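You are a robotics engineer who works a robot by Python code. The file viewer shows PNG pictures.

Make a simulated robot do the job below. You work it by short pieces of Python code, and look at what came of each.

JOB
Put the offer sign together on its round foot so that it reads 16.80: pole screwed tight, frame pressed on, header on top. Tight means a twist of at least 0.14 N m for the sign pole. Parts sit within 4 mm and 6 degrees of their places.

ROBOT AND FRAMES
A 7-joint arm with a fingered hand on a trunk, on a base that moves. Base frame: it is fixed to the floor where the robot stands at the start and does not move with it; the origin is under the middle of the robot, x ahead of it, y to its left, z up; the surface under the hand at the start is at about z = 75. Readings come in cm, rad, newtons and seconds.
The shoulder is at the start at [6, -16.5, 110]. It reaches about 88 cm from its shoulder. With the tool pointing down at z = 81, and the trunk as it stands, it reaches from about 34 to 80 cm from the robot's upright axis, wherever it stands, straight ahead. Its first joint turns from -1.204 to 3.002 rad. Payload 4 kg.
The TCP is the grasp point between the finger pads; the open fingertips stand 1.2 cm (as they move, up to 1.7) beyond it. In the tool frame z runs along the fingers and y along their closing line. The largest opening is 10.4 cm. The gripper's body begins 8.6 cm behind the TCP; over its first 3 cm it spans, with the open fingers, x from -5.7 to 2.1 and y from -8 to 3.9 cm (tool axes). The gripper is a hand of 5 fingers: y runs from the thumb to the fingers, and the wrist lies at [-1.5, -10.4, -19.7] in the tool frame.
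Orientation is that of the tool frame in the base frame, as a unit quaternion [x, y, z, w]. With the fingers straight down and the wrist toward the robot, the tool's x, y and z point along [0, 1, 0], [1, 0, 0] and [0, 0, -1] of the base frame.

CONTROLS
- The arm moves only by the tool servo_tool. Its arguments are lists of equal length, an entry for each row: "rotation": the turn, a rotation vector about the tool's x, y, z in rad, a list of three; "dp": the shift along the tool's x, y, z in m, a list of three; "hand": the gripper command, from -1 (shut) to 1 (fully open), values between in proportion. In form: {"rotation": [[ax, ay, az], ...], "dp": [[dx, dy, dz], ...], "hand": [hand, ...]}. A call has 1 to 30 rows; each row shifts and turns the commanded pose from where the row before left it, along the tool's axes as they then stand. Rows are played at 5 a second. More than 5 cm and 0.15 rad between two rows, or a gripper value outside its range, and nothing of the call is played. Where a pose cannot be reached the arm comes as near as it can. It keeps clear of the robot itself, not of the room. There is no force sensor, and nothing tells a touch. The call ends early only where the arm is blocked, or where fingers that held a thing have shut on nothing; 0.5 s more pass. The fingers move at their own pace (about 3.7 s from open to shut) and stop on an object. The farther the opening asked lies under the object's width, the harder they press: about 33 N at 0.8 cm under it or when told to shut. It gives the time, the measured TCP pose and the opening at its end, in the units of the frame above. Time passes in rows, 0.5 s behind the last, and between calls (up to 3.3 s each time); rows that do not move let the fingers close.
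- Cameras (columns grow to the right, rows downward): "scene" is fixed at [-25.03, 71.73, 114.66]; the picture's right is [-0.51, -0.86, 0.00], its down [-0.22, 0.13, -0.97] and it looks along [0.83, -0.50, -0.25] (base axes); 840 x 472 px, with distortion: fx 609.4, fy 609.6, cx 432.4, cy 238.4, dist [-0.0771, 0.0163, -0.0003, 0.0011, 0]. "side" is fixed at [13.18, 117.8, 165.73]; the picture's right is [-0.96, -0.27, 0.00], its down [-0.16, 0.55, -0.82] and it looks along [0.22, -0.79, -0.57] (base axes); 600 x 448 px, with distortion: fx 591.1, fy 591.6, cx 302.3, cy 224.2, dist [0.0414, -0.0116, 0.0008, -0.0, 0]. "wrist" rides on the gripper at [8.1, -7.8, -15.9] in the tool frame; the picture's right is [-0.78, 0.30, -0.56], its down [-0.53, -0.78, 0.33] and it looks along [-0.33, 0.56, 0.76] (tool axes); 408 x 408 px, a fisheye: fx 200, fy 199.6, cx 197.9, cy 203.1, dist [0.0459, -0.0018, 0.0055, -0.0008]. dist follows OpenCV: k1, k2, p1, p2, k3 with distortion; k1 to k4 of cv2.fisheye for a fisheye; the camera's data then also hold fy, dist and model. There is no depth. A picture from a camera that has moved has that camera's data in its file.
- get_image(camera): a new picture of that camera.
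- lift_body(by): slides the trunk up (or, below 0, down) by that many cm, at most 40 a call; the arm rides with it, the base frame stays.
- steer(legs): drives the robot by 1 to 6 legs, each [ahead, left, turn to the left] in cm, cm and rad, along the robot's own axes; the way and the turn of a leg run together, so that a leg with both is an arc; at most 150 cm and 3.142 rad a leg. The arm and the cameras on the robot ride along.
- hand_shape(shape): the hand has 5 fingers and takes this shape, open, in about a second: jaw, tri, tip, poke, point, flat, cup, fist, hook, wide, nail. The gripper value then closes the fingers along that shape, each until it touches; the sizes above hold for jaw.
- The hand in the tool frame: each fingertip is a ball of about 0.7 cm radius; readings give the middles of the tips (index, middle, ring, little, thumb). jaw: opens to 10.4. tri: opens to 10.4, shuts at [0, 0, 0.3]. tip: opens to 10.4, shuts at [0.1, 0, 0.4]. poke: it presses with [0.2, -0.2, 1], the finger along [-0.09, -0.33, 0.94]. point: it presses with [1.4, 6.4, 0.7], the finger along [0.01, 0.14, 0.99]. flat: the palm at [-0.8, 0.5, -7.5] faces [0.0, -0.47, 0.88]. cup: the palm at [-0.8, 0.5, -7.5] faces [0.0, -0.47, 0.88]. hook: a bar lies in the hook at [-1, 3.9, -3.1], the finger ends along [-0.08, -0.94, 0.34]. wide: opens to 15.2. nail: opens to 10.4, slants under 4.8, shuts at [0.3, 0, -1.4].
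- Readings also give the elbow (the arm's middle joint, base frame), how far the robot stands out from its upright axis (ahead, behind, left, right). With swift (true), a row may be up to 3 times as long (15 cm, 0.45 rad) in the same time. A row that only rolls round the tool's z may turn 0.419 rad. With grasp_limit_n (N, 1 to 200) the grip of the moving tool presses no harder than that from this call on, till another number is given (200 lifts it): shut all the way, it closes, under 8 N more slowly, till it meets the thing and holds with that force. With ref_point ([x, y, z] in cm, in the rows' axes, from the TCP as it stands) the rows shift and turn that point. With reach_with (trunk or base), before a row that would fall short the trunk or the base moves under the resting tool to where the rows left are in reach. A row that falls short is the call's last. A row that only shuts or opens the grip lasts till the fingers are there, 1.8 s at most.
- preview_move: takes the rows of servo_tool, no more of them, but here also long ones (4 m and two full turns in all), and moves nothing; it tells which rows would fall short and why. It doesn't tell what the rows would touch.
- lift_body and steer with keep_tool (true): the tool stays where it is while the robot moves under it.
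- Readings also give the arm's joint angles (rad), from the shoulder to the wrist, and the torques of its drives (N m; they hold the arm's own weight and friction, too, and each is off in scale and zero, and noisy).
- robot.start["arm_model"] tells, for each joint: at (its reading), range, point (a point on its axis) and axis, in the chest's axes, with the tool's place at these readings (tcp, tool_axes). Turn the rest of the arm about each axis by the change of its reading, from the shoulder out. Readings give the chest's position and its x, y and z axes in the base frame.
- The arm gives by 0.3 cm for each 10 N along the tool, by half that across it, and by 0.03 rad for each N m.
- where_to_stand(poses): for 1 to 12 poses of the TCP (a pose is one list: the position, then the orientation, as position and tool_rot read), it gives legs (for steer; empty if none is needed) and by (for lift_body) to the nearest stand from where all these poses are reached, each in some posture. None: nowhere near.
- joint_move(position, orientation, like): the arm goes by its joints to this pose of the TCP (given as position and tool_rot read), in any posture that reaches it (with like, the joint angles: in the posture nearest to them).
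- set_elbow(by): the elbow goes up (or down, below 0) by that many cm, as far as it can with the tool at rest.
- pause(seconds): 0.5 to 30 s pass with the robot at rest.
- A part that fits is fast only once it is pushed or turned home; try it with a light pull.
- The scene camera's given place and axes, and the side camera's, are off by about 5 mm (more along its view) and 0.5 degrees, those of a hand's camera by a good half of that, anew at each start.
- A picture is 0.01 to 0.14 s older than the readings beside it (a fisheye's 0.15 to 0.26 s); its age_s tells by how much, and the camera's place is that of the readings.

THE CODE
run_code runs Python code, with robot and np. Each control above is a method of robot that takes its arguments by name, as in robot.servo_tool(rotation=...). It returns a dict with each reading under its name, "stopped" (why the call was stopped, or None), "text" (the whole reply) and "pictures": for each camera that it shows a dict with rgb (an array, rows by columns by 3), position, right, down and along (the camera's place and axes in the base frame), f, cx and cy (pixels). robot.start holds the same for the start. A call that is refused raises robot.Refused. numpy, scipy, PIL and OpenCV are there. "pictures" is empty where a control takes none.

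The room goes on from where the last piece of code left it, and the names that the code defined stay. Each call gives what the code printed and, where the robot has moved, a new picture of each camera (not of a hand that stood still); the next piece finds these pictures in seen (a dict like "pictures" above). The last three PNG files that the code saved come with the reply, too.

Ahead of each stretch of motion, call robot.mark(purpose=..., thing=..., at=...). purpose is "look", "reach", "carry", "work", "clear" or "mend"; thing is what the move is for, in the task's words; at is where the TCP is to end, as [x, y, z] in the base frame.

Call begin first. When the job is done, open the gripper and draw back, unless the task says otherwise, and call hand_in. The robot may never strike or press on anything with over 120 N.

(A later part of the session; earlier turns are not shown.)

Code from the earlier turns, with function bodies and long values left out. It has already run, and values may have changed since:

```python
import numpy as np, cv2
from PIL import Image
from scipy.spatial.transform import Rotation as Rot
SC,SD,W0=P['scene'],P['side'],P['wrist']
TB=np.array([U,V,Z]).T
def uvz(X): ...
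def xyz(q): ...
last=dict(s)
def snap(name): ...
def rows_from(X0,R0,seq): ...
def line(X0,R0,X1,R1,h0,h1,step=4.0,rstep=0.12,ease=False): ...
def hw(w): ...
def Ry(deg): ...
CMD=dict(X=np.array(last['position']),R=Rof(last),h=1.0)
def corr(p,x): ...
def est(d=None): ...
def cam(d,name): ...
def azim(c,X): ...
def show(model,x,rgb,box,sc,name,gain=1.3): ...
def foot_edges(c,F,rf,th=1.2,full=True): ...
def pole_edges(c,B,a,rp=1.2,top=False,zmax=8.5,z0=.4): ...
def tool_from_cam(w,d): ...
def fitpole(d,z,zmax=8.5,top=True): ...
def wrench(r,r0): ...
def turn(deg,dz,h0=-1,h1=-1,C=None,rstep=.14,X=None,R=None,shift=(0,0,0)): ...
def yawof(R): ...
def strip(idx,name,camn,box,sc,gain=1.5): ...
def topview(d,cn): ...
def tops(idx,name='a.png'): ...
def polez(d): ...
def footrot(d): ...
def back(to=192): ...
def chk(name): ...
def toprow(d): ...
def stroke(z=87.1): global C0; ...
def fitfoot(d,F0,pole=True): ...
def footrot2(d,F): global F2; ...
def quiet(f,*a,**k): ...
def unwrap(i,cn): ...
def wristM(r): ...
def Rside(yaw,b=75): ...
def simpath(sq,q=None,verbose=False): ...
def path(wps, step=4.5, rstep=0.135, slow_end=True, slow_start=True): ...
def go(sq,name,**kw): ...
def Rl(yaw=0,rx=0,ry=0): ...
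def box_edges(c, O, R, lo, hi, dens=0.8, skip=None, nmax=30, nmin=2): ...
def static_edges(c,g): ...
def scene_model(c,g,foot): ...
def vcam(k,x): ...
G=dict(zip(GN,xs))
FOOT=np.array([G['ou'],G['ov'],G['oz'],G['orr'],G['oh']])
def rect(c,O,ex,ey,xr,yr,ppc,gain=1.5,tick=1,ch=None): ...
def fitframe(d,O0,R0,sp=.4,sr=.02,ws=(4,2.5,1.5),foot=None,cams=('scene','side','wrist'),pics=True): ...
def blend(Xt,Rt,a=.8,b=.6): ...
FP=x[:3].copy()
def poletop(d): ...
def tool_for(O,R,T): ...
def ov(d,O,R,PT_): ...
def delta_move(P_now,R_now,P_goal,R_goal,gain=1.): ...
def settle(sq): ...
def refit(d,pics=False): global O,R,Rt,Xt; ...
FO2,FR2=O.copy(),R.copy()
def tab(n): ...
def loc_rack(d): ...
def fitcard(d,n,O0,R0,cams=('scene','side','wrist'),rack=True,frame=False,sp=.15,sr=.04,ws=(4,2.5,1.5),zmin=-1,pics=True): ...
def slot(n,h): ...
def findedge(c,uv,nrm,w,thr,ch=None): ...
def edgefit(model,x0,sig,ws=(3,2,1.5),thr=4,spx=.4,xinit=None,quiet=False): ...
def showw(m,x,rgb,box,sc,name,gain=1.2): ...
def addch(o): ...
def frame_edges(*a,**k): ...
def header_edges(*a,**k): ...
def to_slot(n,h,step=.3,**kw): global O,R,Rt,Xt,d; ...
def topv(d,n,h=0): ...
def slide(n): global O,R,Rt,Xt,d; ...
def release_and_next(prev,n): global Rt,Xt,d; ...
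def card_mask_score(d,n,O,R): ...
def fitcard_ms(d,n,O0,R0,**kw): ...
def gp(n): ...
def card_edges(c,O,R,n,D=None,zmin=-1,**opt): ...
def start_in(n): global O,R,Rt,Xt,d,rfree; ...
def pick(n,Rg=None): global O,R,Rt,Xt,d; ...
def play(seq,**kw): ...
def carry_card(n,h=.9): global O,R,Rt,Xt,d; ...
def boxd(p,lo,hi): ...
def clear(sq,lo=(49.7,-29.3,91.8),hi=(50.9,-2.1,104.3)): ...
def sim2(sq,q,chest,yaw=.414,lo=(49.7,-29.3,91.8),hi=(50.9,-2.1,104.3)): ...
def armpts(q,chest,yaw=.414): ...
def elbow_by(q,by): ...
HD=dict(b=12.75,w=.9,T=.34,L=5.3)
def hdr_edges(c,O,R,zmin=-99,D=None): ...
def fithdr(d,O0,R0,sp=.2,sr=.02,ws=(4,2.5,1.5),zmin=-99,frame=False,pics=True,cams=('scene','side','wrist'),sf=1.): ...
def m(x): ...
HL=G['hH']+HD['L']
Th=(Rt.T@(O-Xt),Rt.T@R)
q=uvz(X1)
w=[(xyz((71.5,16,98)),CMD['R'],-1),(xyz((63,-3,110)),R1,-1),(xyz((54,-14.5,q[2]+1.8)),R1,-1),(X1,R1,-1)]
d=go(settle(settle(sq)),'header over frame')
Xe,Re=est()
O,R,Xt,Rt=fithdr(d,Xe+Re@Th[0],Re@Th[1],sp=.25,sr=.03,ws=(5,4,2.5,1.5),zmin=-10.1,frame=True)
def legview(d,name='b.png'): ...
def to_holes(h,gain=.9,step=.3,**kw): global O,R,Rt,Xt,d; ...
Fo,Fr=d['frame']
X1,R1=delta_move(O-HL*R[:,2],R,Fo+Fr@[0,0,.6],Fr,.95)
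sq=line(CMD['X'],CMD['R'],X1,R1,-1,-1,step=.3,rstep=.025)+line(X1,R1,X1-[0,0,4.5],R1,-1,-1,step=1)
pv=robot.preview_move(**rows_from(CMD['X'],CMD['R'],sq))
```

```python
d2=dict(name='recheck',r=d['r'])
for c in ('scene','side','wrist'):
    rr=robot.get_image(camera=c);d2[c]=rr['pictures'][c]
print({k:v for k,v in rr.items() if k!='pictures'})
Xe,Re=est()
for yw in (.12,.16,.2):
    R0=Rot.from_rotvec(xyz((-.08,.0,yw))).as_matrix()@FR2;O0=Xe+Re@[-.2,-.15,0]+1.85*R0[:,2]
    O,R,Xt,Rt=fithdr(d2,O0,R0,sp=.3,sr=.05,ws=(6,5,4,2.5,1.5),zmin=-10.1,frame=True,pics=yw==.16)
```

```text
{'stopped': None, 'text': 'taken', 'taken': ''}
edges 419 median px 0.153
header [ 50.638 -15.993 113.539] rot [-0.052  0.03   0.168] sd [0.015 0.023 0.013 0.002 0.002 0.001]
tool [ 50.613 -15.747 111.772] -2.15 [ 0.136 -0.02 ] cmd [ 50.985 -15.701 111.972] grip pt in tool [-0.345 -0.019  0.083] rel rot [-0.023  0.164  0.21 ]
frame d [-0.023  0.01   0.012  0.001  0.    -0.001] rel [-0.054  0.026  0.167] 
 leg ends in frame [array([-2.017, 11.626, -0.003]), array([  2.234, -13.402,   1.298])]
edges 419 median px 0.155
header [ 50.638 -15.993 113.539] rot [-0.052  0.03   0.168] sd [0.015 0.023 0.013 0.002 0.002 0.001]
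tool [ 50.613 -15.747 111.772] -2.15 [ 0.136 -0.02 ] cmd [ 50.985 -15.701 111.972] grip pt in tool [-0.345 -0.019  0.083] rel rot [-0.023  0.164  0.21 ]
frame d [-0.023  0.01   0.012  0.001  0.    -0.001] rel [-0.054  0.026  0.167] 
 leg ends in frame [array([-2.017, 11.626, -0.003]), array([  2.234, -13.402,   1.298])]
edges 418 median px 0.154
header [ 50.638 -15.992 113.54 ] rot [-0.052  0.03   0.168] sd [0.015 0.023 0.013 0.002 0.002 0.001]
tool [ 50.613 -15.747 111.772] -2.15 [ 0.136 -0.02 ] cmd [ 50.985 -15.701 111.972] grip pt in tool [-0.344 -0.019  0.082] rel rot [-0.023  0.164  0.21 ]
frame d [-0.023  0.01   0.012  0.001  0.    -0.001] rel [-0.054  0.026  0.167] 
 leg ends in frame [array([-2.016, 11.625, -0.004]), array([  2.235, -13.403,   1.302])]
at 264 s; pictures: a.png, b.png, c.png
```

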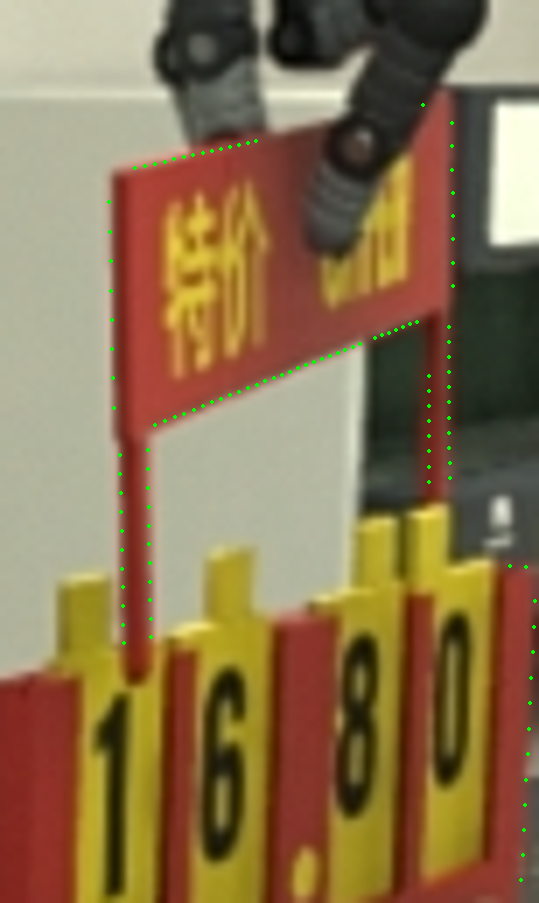

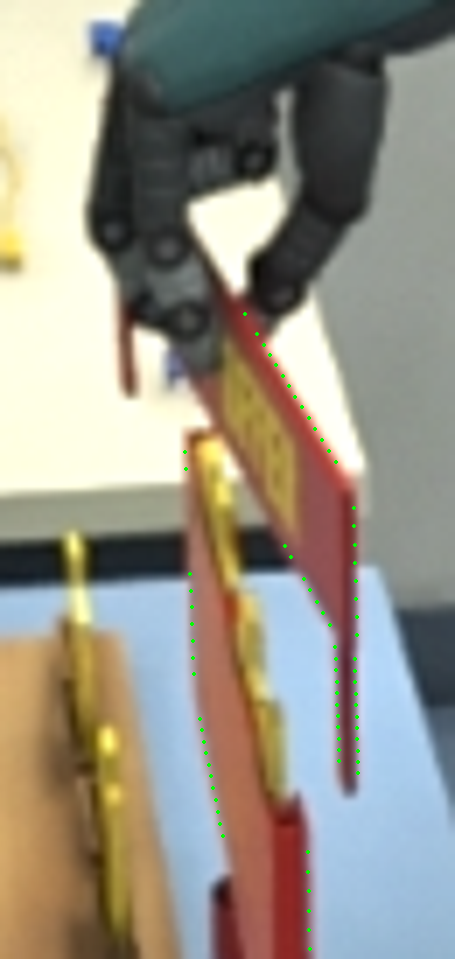

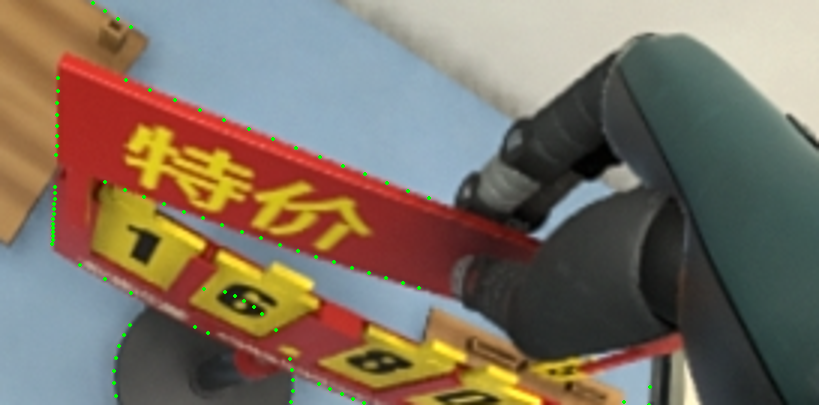

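```python
def refit(d,prior=None,**kw):
    Xe,Re=est(d);best=None
    for rel in ([(0,.05,-.02),(0,.1,.06),(-.02,.16,.14),(-.02,.16,.21),(-.04,.16,.3),(0,.06,.14)] if prior is None else prior):
        R0=Re@(Ry(0).T@TB)@Rot.from_rotvec(rel).as_matrix();O0=Xe+Re@[.07-1.8*max(rel[2],0),-.1,.1]+1.85*R0[:,2]
        o=quiet(fithdr,d,O0,R0,sp=.3,sr=.05,ws=(6,5,4,2.5,1.5),zmin=-10.1,frame=True,pics=False);n=sum((t[2]>0).sum() for t in edgefit.T);print(n,end=' ')
        if best is None or n>best[0]: best=(n,o)
    print();return fithdr(d,best[1][0],best[1][1],sp=.2,sr=.03,ws=(3,2,1.5),zmin=-10.1,frame=True,**kw)
X0=CMD['X'].copy();R0=CMD['R']
robot.mark(purpose='mend',thing='header',at=(X0+[0,0,2.2]).tolist())
r=play([(X0+[0,0,1.3],R0,-1),(X0+[0,0,2.0],R0,-1)]+[(X0+[0,0,2.2],R0,-1)]*2,grasp_limit_n=9);print(r['fingertips']);d=snap('header eased')
O,R,Xt,Rt=refit(d)
```

```text
t 265.2 stop None uvz [ 50.7  -15.77 113.92] yaw -2.15 zaxis [ 0.131 -0.018 -0.991] w 0.0
   err uvz [-0.29 -0.07 -0.25] rot [0.002 0.003 0.001] q [1.34, 1.279, -1.225, 2.461, 0.895, -1.419, 1.201] tau [9.28, 1.9, 9.32, -1.43, -0.7, 0.48, 0.11] chest z 130.01
[[0.82, 0.63, 0.35], [-0.81, 0.64, 0.43], [-2.41, -0.39, -6.59], [-3.7, -0.63, -7.17], [-0.05, -0.84, 0.27]]
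snap 106 header eased
444 444 444 326 294 442 
edges 444 median px 0.178
header [ 50.538 -15.703 115.74 ] rot [-0.035 -0.018 -0.013] sd [0.013 0.022 0.011 0.001 0.002 0.001]
tool [ 50.676 -15.589 114.041] -2.15 [ 0.132 -0.022] cmd [ 50.985 -15.701 114.172] grip pt in tool [-0.181 -0.117  0.139] rel rot [-0.017  0.114  0.028]
frame d [-0.023  0.022  0.015  0.002 -0.    -0.   ] rel [-0.037 -0.022 -0.013] 
 leg ends in frame [array([ 0.635, 12.288,  2.363]), array([  0.293, -13.112,   3.306])]
at 265 s; pictures: scene, wrist, side, a.png, b.png, c.png
```

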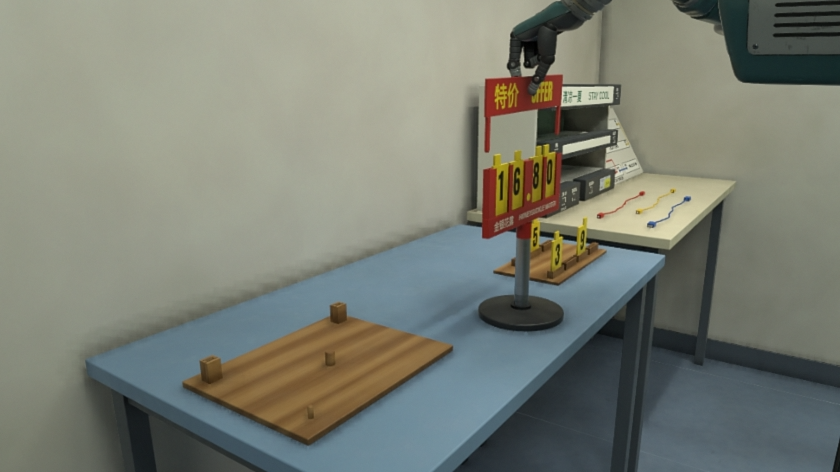

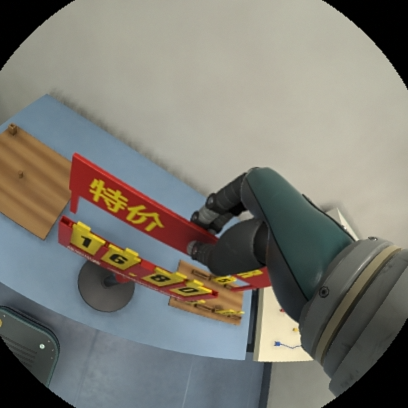

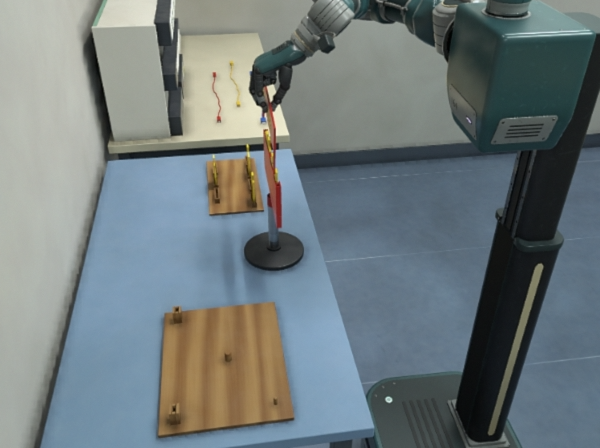

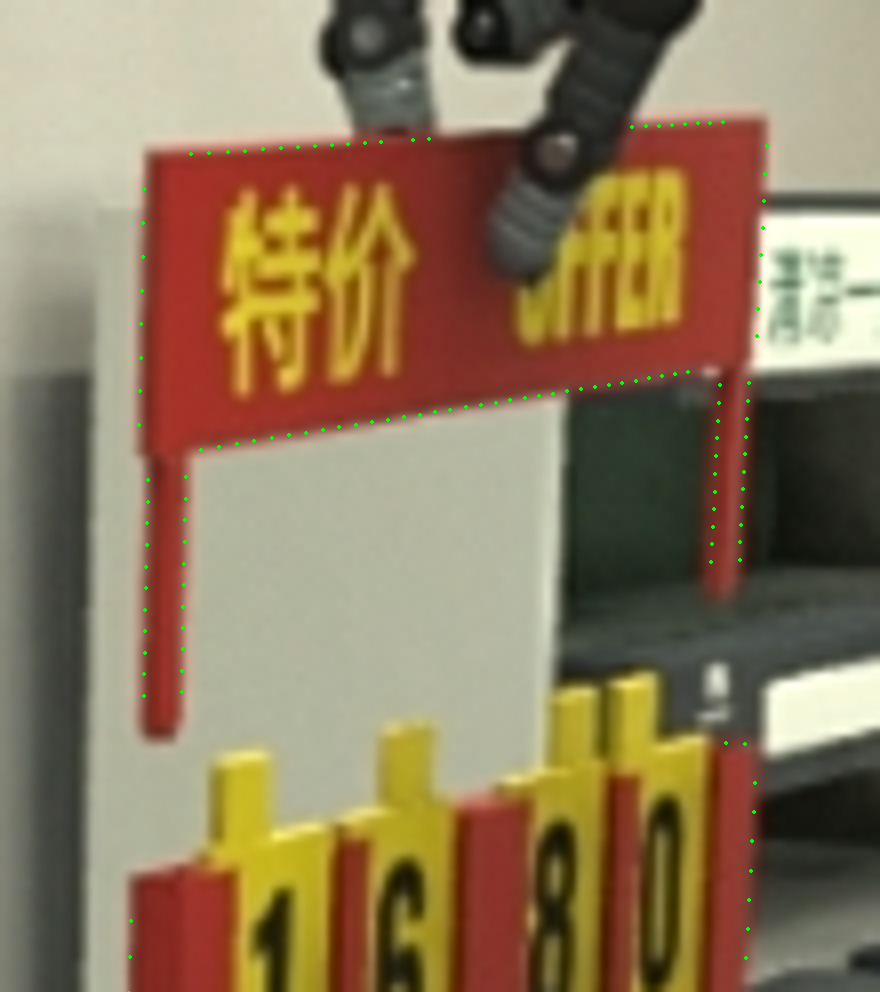

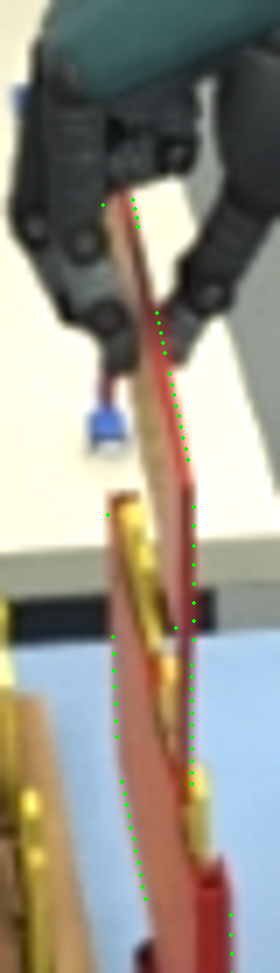

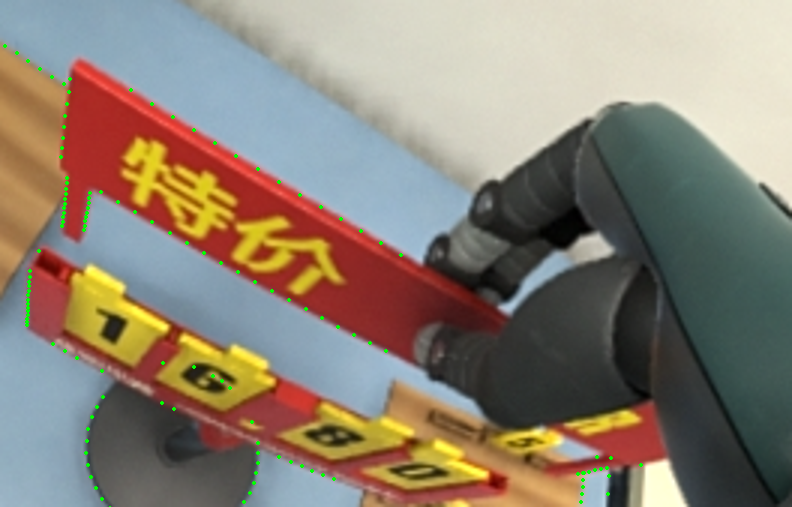

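```python
robot.mark(purpose='carry',thing='header',at=(FO2+[0,0,5.8]).tolist())
to_holes(.7,.9,step=.55)
```

```text
end [ 1.2   1.31 -1.32  2.43  0.72 -1.26  1.25] min|q6| 1.26 max step 0.04 margin [1.63 1.26 1.25 0.05 1.97 0.59 1.75] elbow [ 22. -45. 127.]
t 266.6 stop None uvz [ 50.35 -15.66 111.81] yaw -1.78 zaxis [ 0.119  0.013 -0.993] w 0.0
   err uvz [-0.33 -0.08 -0.24] rot [-0.002 -0.004 -0.001] q [1.283, 1.304, -1.248, 2.459, 0.855, -1.346, 1.215] tau [9.42, 1.7, 9.34, -1.06, -0.59, 0.35, 0.13] chest z 130.01
[[0.93, 0.61, 0.38], [-0.81, 0.64, 0.43], [-2.41, -0.39, -6.59], [-3.7, -0.63, -7.17], [0.02, -0.79, 0.26]]
snap 107 header h 0.7
edges 417 median px 0.214
header [ 50.184 -15.751 113.592] rot [ 0.001 -0.014 -0.009] sd [0.019 0.027 0.011 0.001 0.003 0.001]
tool [ 50.349 -15.657 111.897] -1.9 [0.118 0.011] cmd [ 50.683 -15.582 112.051] grip pt in tool [-0.099 -0.154  0.137] rel rot [-0.012  0.105  0.023]
frame d [-0.015 -0.009  0.009  0.001  0.    -0.001] rel [-0.    -0.017 -0.009] 
 leg ends in frame [array([ 0.181, 12.665,  0.683]), array([ -0.06 , -12.753,   0.685])]
at 267 s; pictures: scene, wrist, side, a.png, b.png, c.png
```

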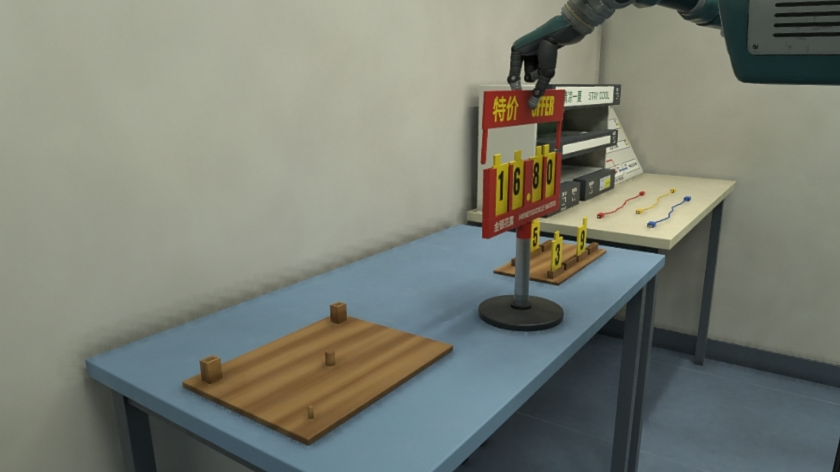

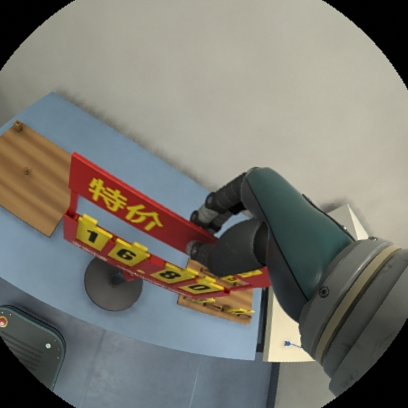

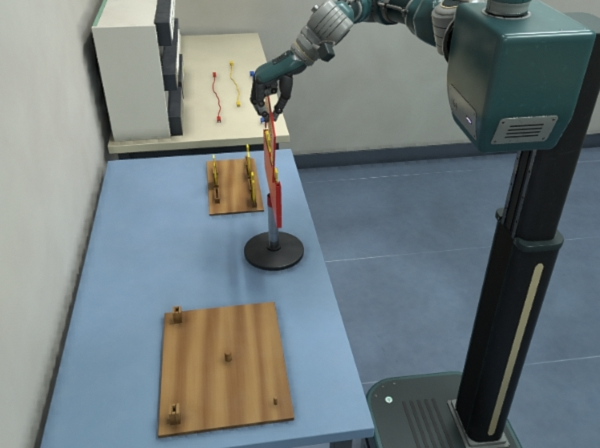

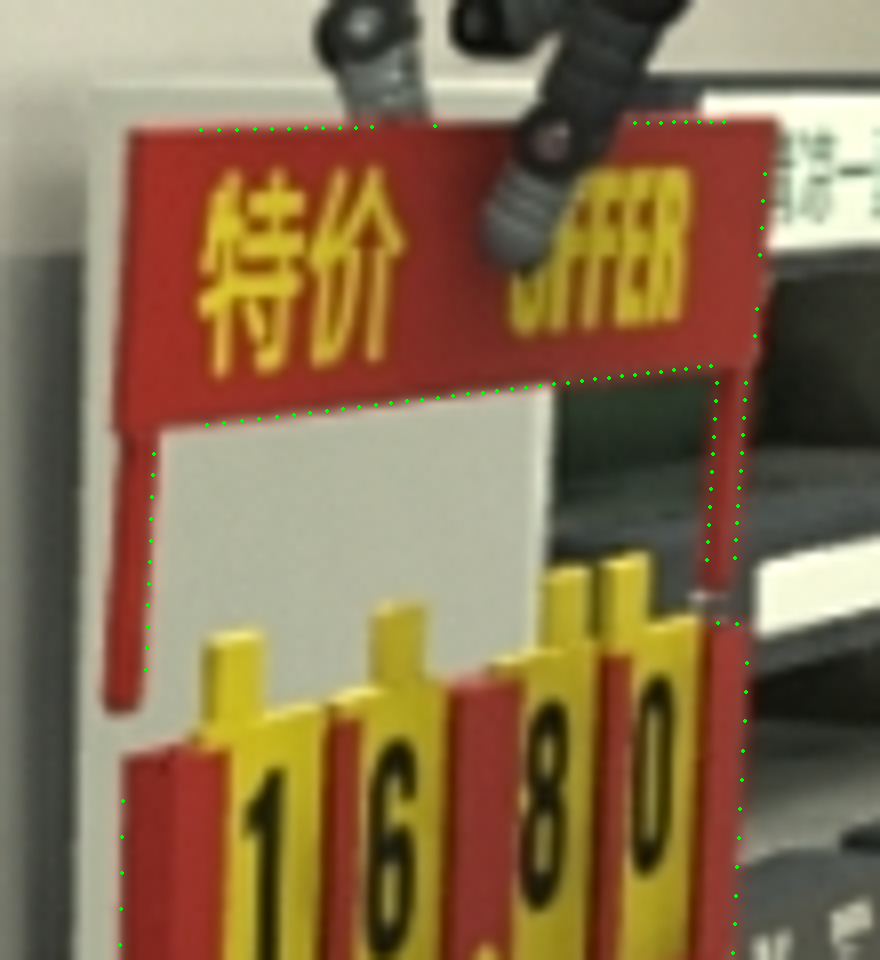

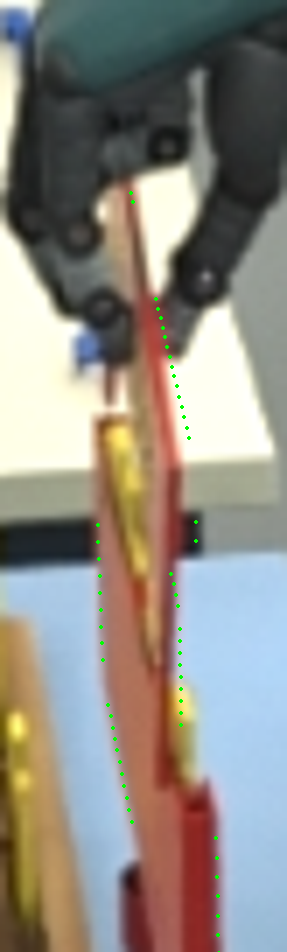

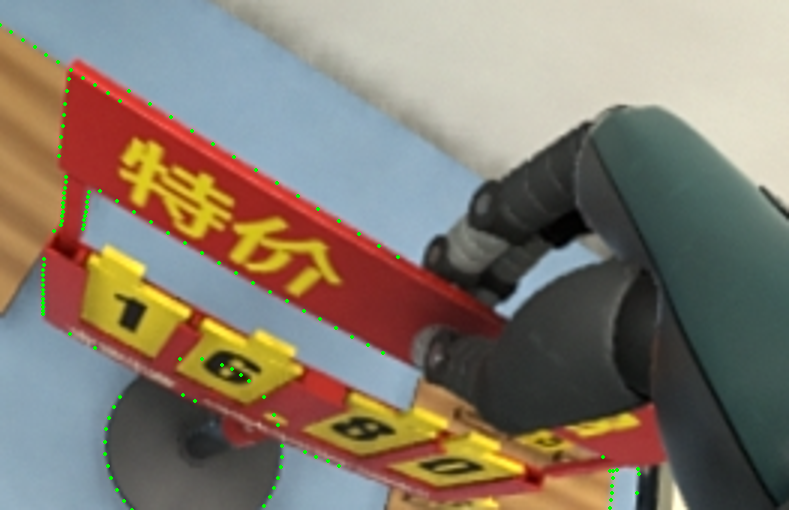

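```python
def legs(O,R,Fo=None,Fr=None):
    Fo,Fr=(FO2,FR2) if Fo is None else (Fo,Fr)
    return np.array([Fr.T@(O+R@[0,s*HD['b'],-HL]-Fo) for s in (1,-1)])
def fit1(c,O0,R0,ws=(5,4,2.5,1.5),zmin=-10.1):
    P0=O0-1.85*R0[:,2]
    def pose(x):
        R=Rot.from_rotvec(xyz(x[3:6])).as_matrix()@R0;return P0+xyz(x[:3])+1.85*R[:,2],R
    x,sd=edgefit(lambda x:hdr_edges(c,*pose(x),zmin),np.zeros(6),[.05]*3+[.03]*3,ws=ws,thr=8,quiet=True);return pose(x)
for k in ('scene','side','wrist'): print(k,d[k].get('age_s'),seen[k].get('age_s'))
def each(dd):
    for k in ('scene','side','wrist'):
        c=cam(dd,k)
        if k=='wrist':
            x,sd=edgefit(lambda x:static_edges(corr(c,x),G)+foot_edges(corr(c,x),xyz(FP),FOOT[3],FOOT[4]),np.zeros(6),[.15]*3+[.003]*3,ws=(3,2,1.5),thr=8,quiet=True);c=dict(d['w'],rgb=c['rgb'])
        O_,R_=fit1(c,O,R);print(k,dd[k].get('age_s'),uvz(O_),Rot.from_matrix(FR2.T@R_).as_rotvec(),legs(O_,R_).ravel())
each(d);each(seen)
d2=dict(name='recheck',r=d['r'])
for c in ('scene','side','wrist'): d2[c]=robot.get_image(camera=c)['pictures'][c]
each(d2)
```

```text
scene 0.023 0.023
side 0.04 0.04
wrist 0.223 0.223
scene 0.023 [ 50.228 -15.665 113.545] [ 0.002 -0.056 -0.042] [  1.039  12.731   0.705  -0.038 -12.666   0.618]
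side 0.04 [ 50.072 -15.735 113.597] [ 0.001  0.062 -0.083] [  0.149  12.656   0.697  -1.96  -12.676   0.736]
wrist 0.223 [ 50.265 -15.717 113.638] [-0.009 -0.006 -0.005] [  0.075  12.587   0.628  -0.048 -12.832   0.849]
scene 0.023 [ 50.231 -15.664 113.544] [ 0.002 -0.056 -0.042] [  1.037  12.733   0.706  -0.037 -12.664   0.615]
side 0.04 [ 50.089 -15.783 113.605] [ 0.022  0.02  -0.053] [  0.236  12.835   0.988  -1.115 -12.543   0.431]
wrist 0.223 [ 50.267 -15.703 113.639] [-0.01  -0.005 -0.006] [  0.077  12.582   0.608  -0.074 -12.836   0.871]
scene 0.023 [ 50.229 -15.663 113.546] [ 0.002 -0.056 -0.042] [  1.039  12.73    0.702  -0.037 -12.667   0.622]
side 0.04 [ 49.99  -15.734 113.605] [ 0.002  0.04  -0.074] [  0.196  12.668   0.724  -1.69  -12.682   0.701]
wrist 0.223 [ 50.265 -15.719 113.638] [-0.008 -0.007 -0.005] [  0.074  12.586   0.631  -0.044 -12.832   0.846]
at 267 s; pictures: none, as the robot has not moved
```

```python
def track(d):
    global O,R
    out=[]
    for k in ('wrist','scene'):
        c=cam(d,k) if k=='scene' else dict(W0,rgb=d[k]['rgb']);best=None
        for yw,ry in ((0,0),(-.05,-.05),(.05,.05)):
            R0=Rot.from_rotvec(xyz((0,ry,yw))).as_matrix()@R;o=fit1(c,O-1.85*R[:,2]+1.85*R0[:,2],R0);n=sum((t[2]>0).sum() for t in edgefit.T)
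            if best is None or n>best[0]: best=(n,o)
        O_,R_=best[1];print('   ',round(d['r']['t']-d[k]['age_s'],2),k,best[0],uvz(O_-1.85*R_[:,2]),Rot.from_matrix(FR2.T@R_).as_rotvec(),legs(O_,R_).ravel().round(2))
    O,R=O_,R_
W0=d['w']
for i in range(2):
    r=robot.pause(seconds=.5);last=r;d=snap('watch');print(r['t'],[r['fingertips'][j] for j in (0,1,4)]);track(d)
```

```text
snap 108 watch
267.1 [[0.93, 0.61, 0.38], [-0.81, 0.64, 0.43], [0.02, -0.79, 0.26]]
    266.87 wrist 64 [ 50.254 -15.711 111.784] [ 0.001 -0.041 -0.041] [  0.81  12.68   0.77  -0.22 -12.72   0.71]
    267.07 scene 114 [ 50.335 -15.659 111.708] [ 0.004 -0.06  -0.047] [  1.14  12.74   0.74  -0.04 -12.65   0.61]
snap 109 watch
267.6 [[0.93, 0.61, 0.38], [-0.81, 0.64, 0.43], [0.02, -0.79, 0.26]]
    267.4 wrist 65 [ 50.309 -15.637 111.713] [-0.005 -0.034 -0.046] [  0.88  12.69   0.61  -0.28 -12.7    0.73]
    267.56 scene 115 [ 50.339 -15.632 111.714] [ 0.003 -0.059 -0.047] [  1.13  12.76   0.73  -0.05 -12.63   0.63]
at 268 s; pictures: scene, wrist, side
```

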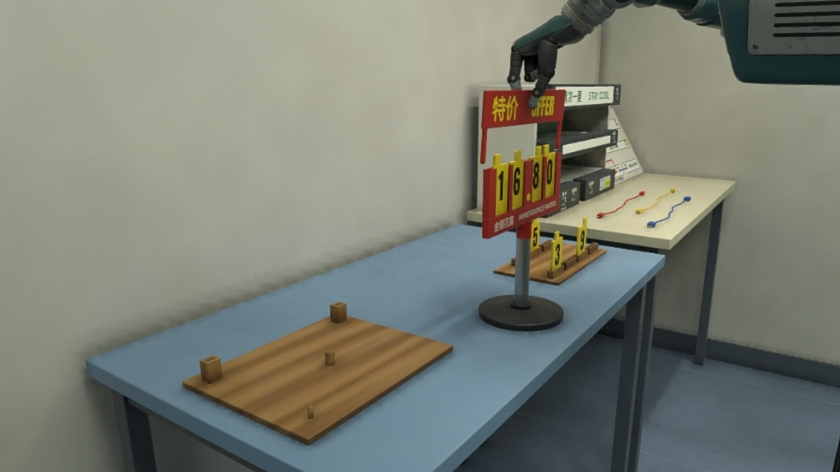

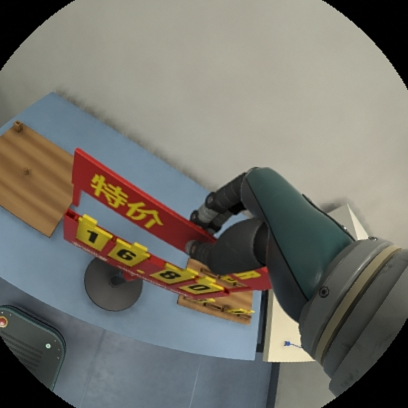

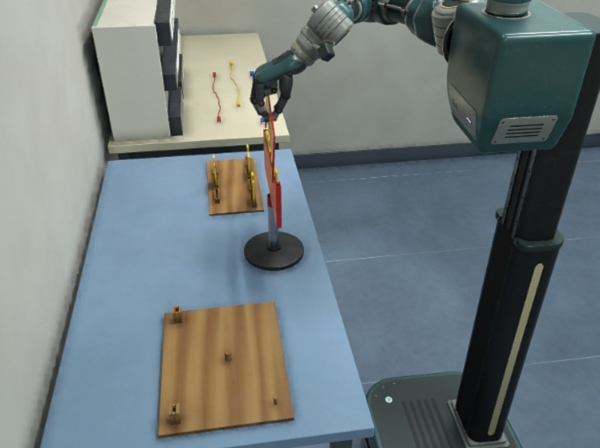

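```python
O,R,Xt,Rt=fithdr(d,O,R,sp=.2,sr=.03,ws=(4,2.5,1.5),zmin=-10.1,frame=True,pics=False);W0=d['w']
r=robot.pause(seconds=2);last=r;d=snap('watch');print(r['t'],[r['fingertips'][j] for j in (0,1,4)]);track(d)
O,R,Xt,Rt=fithdr(d,O,R,sp=.2,sr=.03,ws=(4,2.5,1.5),zmin=-10.1,frame=True)
```

```text
edges 428 median px 0.163
header [ 50.219 -15.539 113.578] rot [ 0.004 -0.048 -0.045] sd [0.015 0.022 0.011 0.001 0.002 0.001]
tool [ 50.41  -15.53  111.926] -1.85 [0.118 0.01 ] cmd [ 50.683 -15.582 112.051] grip pt in tool [-0.01  -0.123  0.182] rel rot [-0.01   0.07  -0.013]
frame d [-0.024  0.018  0.011  0.002 -0.    -0.   ] rel [ 0.002 -0.052 -0.045] 
 leg ends in frame [array([ 1.047, 12.853,  0.721]), array([ -0.107, -12.541,   0.641])]
snap 110 watch
269.6 [[0.94, 0.69, 0.35], [-0.81, 0.64, 0.43], [0.26, -0.74, 0.25]]
    269.37 wrist 66 [ 50.349 -15.507 111.795] [-0.014 -0.016 -0.088] [  1.29  12.71   0.57  -0.95 -12.61   0.92]
    269.57 scene 111 [ 50.335 -15.496 111.752] [-0.009 -0.027 -0.09 ] [  1.39  12.76   0.6   -0.88 -12.56   0.81]
edges 449 median px 0.188
header [ 50.291 -15.46  113.614] rot [-0.011 -0.021 -0.089] sd [0.013 0.022 0.011 0.001 0.002 0.001]
tool [ 50.402 -15.519 111.921] -1.86 [0.118 0.009] cmd [ 50.683 -15.582 112.051] grip pt in tool [ 0.033 -0.092  0.147] rel rot [-0.027  0.097 -0.056]
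frame d [-0.025  0.023  0.015  0.001  0.    -0.   ] rel [-0.012 -0.024 -0.089] 
 leg ends in frame [array([ 1.384, 12.734,  0.558]), array([ -0.886, -12.582,   0.848])]
at 270 s; pictures: scene, wrist, side, a.png, b.png, c.png
```

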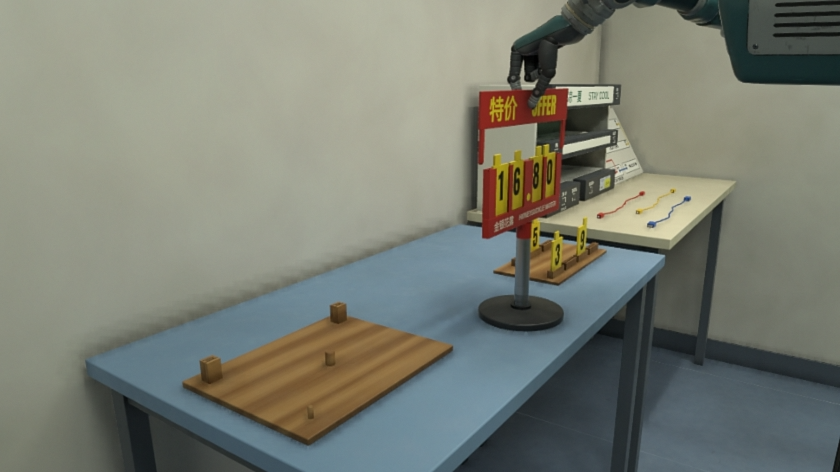

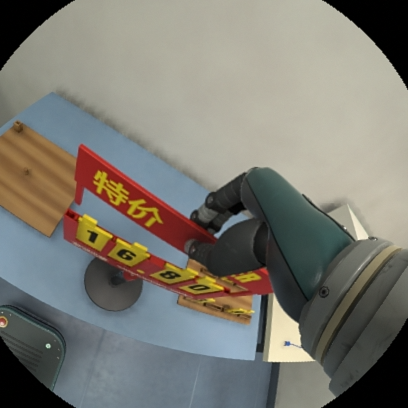

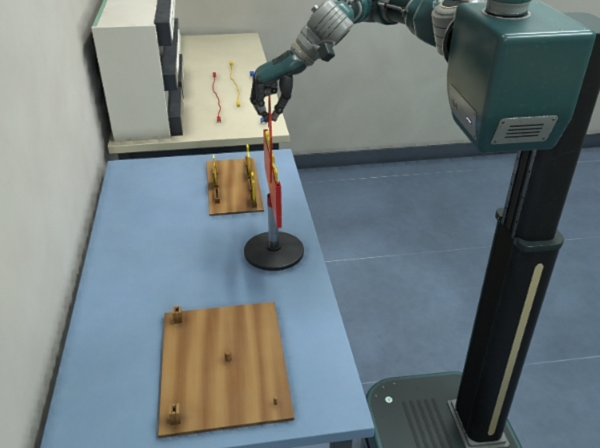

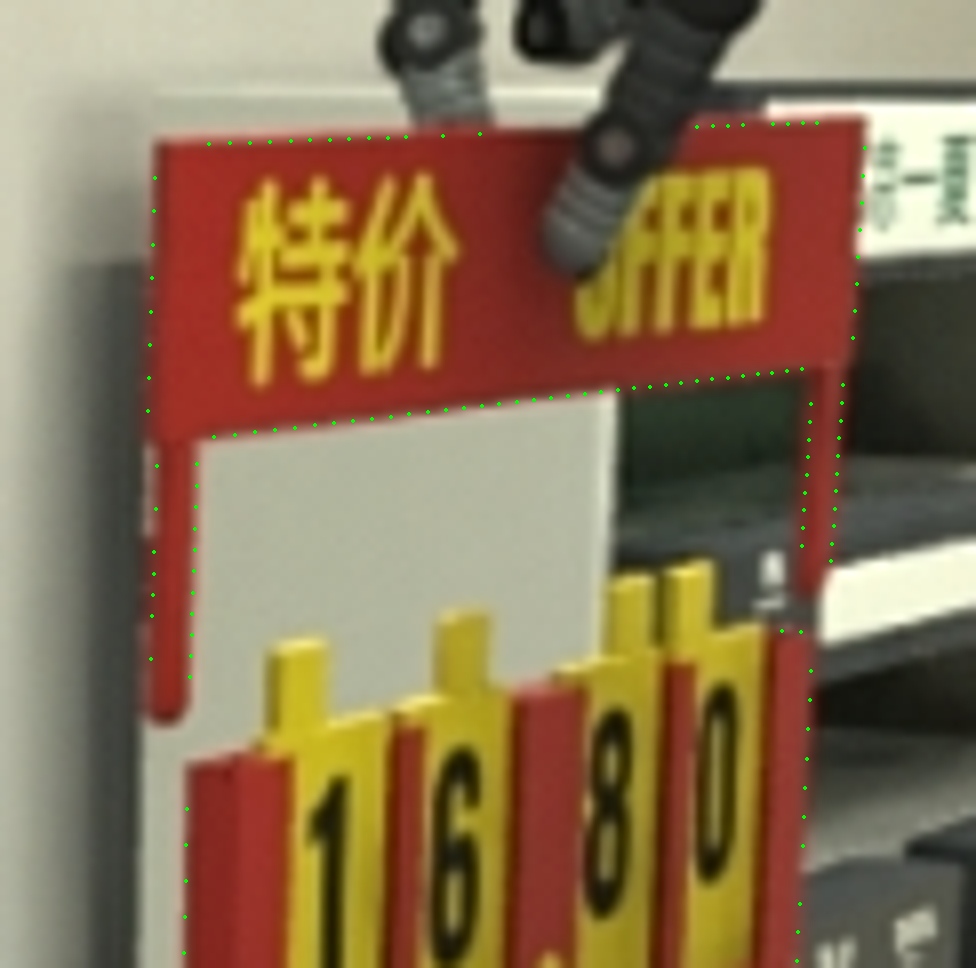

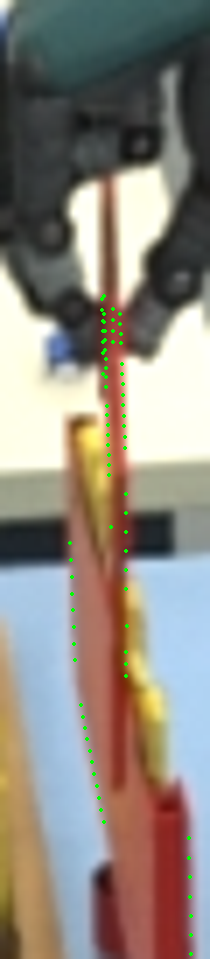

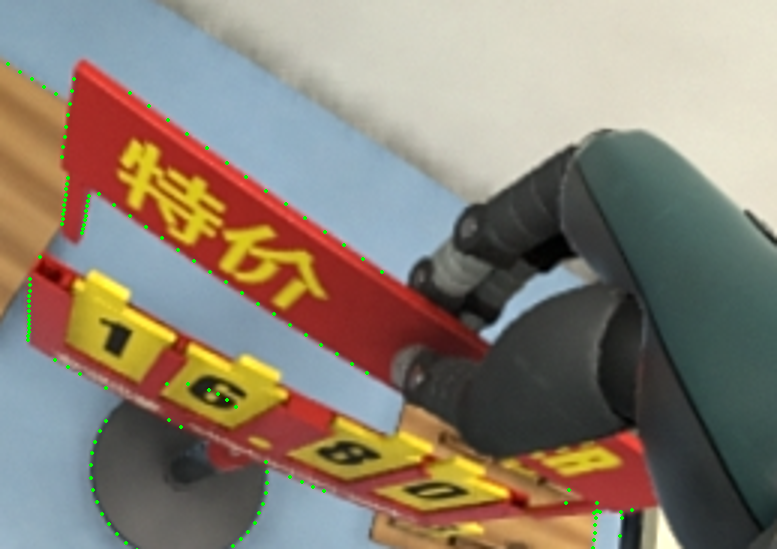

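```python
W0=d['w']
r=play([(CMD['X'],CMD['R'],-1)],grasp_limit_n=6);d=snap('watch');print(r['t'],[r['fingertips'][j] for j in (0,1,4)]);track(d)
for i in range(4):
    if legs(O,R)[:,2].min()<.15: break
    r=robot.pause(seconds=.6);last=r;d=snap('watch');print(r['t'],[r['fingertips'][j] for j in (0,1,4)]);track(d)
O,R,Xt,Rt=fithdr(d,O,R,sp=.2,sr=.03,ws=(4,2.5,1.5),zmin=-10.1,frame=True,pics=False)
```

```text
t 270.3 stop None uvz [ 50.36 -15.67 111.84] yaw -1.78 zaxis [ 0.119  0.013 -0.993] w 0.0
   err uvz [-0.32 -0.08 -0.21] rot [-0.002 -0.004 -0.001] q [1.283, 1.304, -1.248, 2.459, 0.855, -1.347, 1.215] tau [8.81, 2.2, 9.49, -0.93, -0.62, 0.43, 0.09] chest z 130.01
snap 111 watch
270.3 [[0.94, 0.69, 0.35], [-0.91, 0.58, 0.42], [0.09, -0.86, 0.32]]
    270.09 wrist 64 [ 50.327 -15.464 111.78 ] [-0.025 -0.02  -0.089] [  1.31  12.65   0.43  -0.96 -12.66   1.04]
    270.26 scene 116 [ 50.287 -15.469 111.696] [-0.014 -0.044 -0.106] [  1.7   12.71   0.5   -1.   -12.57   0.81]
snap 112 watch
270.9 [[0.94, 0.69, 0.35], [-0.8, 0.54, 0.38], [0.09, -0.86, 0.32]]
    270.69 wrist 63 [ 50.32  -15.451 111.739] [-0.028 -0.033 -0.107] [  1.64  12.6    0.36  -1.09 -12.66   1.04]
    270.86 scene 116 [ 50.289 -15.439 111.686] [-0.02  -0.046 -0.102] [  1.67  12.69   0.42  -0.93 -12.59   0.88]
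snap 113 watch
271.5 [[0.94, 0.69, 0.35], [-0.8, 0.54, 0.38], [0.09, -0.86, 0.32]]
    271.3 wrist 63 [ 50.33  -15.432 111.729] [-0.034 -0.029 -0.105] [  1.59  12.58   0.28  -1.08 -12.69   1.1 ]
    271.46 scene 116 [ 50.28  -15.415 111.686] [-0.02  -0.046 -0.1  ] [  1.64  12.72   0.43  -0.91 -12.56   0.86]
snap 114 watch
272.1 [[0.94, 0.69, 0.35], [-0.8, 0.54, 0.38], [0.09, -0.86, 0.32]]
    271.9 wrist 66 [ 50.337 -15.437 111.714] [-0.033 -0.034 -0.096] [  1.54  12.59   0.28  -0.92 -12.69   1.07]
    272.06 scene 115 [ 50.263 -15.396 111.684] [-0.019 -0.049 -0.093] [  1.56  12.76   0.44  -0.81 -12.54   0.85]
snap 115 watch
272.7 [[0.94, 0.69, 0.35], [-0.8, 0.54, 0.38], [0.09, -0.86, 0.32]]
    272.47 wrist 68 [ 50.337 -15.439 111.712] [-0.032 -0.035 -0.096] [  1.54  12.6    0.29  -0.91 -12.69   1.05]
    272.67 scene 115 [ 50.252 -15.373 111.685] [-0.019 -0.049 -0.093] [  1.54  12.78   0.44  -0.83 -12.52   0.85]
edges 454 median px 0.196
header [ 50.223 -15.444 113.535] rot [-0.02  -0.044 -0.093] sd [0.012 0.021 0.011 0.001 0.002 0.001]
tool [ 50.397 -15.525 111.921] -1.86 [0.118 0.01 ] cmd [ 50.683 -15.582 112.051] grip pt in tool [ 0.034 -0.124  0.222] rel rot [-0.036  0.074 -0.059]
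frame d [-0.027  0.024  0.014  0.002  0.    -0.   ] rel [-0.022 -0.047 -0.093] 
 leg ends in frame [array([ 1.604, 12.635,  0.385]), array([ -0.767, -12.669,   0.884])]
at 273 s; pictures: scene, wrist, side
```

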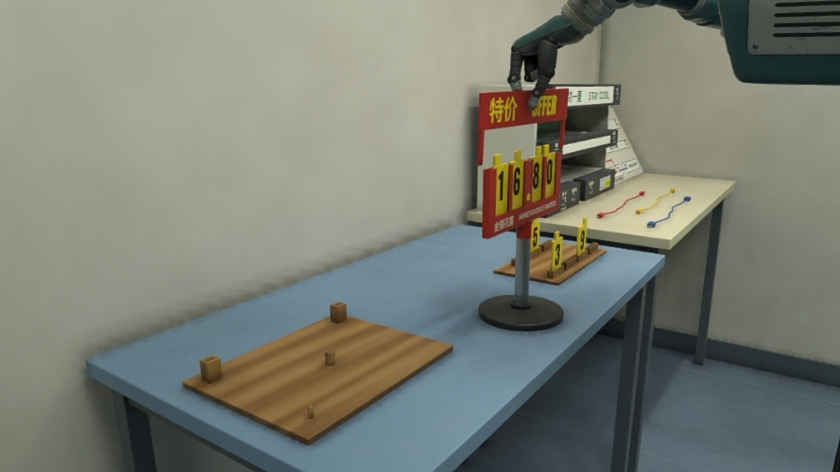

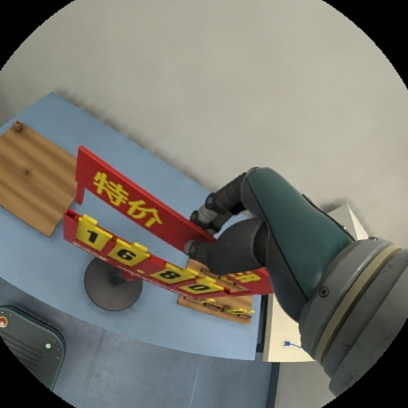

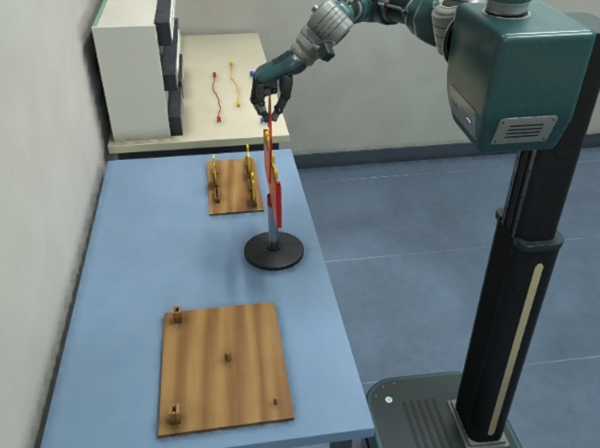

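```python
to_holes(.45,.94,step=.3);W0=d['w'];O_,R_=O,R;track(d);O,R=O_,R_
```

```text
end [ 1.2   1.34 -1.3   2.39  0.84 -1.16  1.11] min|q6| 1.16 max step 0.04 margin [1.68 1.22 1.26 0.05 1.88 0.66 1.79] elbow [ 21. -45. 127.]
t 274.2 stop None uvz [ 50.46 -15.88 111.64] yaw 3.09 zaxis [ 0.072  0.044 -0.996] w 0.04
   err uvz [-0.2  -0.12 -0.23] rot [ 0.001 -0.004 -0.001] q [1.281, 1.342, -1.237, 2.417, 0.96, -1.243, 1.084] tau [8.21, 2.58, 9.4, -1.01, -0.6, 0.55, 0.17] chest z 130.01
[[0.87, 0.54, 0.42], [-0.92, 0.63, 0.45], [-2.41, -0.39, -6.59], [-3.7, -0.63, -7.17], [0.05, -0.9, 0.35]]
snap 116 header h 0.45
edges 467 median px 0.178
header [ 50.396 -15.779 113.343] rot [-0.002  0.026  0.051] sd [0.014 0.022 0.011 0.001 0.002 0.001]
tool [ 50.44  -15.77  111.695] 3.02 [0.074 0.041] cmd [ 50.657 -15.759 111.872] grip pt in tool [-0.016 -0.108  0.193] rel rot [-0.038  0.102 -0.004]
frame d [-0.023  0.016  0.011  0.002  0.    -0.   ] rel [-0.004  0.022  0.05 ] 
 leg ends in frame [array([-0.769, 12.558,  0.394]), array([  0.502, -12.83 ,   0.477])]
    273.97 wrist 66 [ 50.393 -15.797 111.515] [-0.008  0.036  0.053] [ -0.91  12.5    0.38   0.45 -12.89   0.57]
    274.17 scene 109 [ 50.33  -15.774 111.487] [-0.003  0.017  0.049] [ -0.76  12.57   0.4    0.49 -12.82   0.48]
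at 274 s; pictures: scene, wrist, side, a.png, b.png, c.png
```

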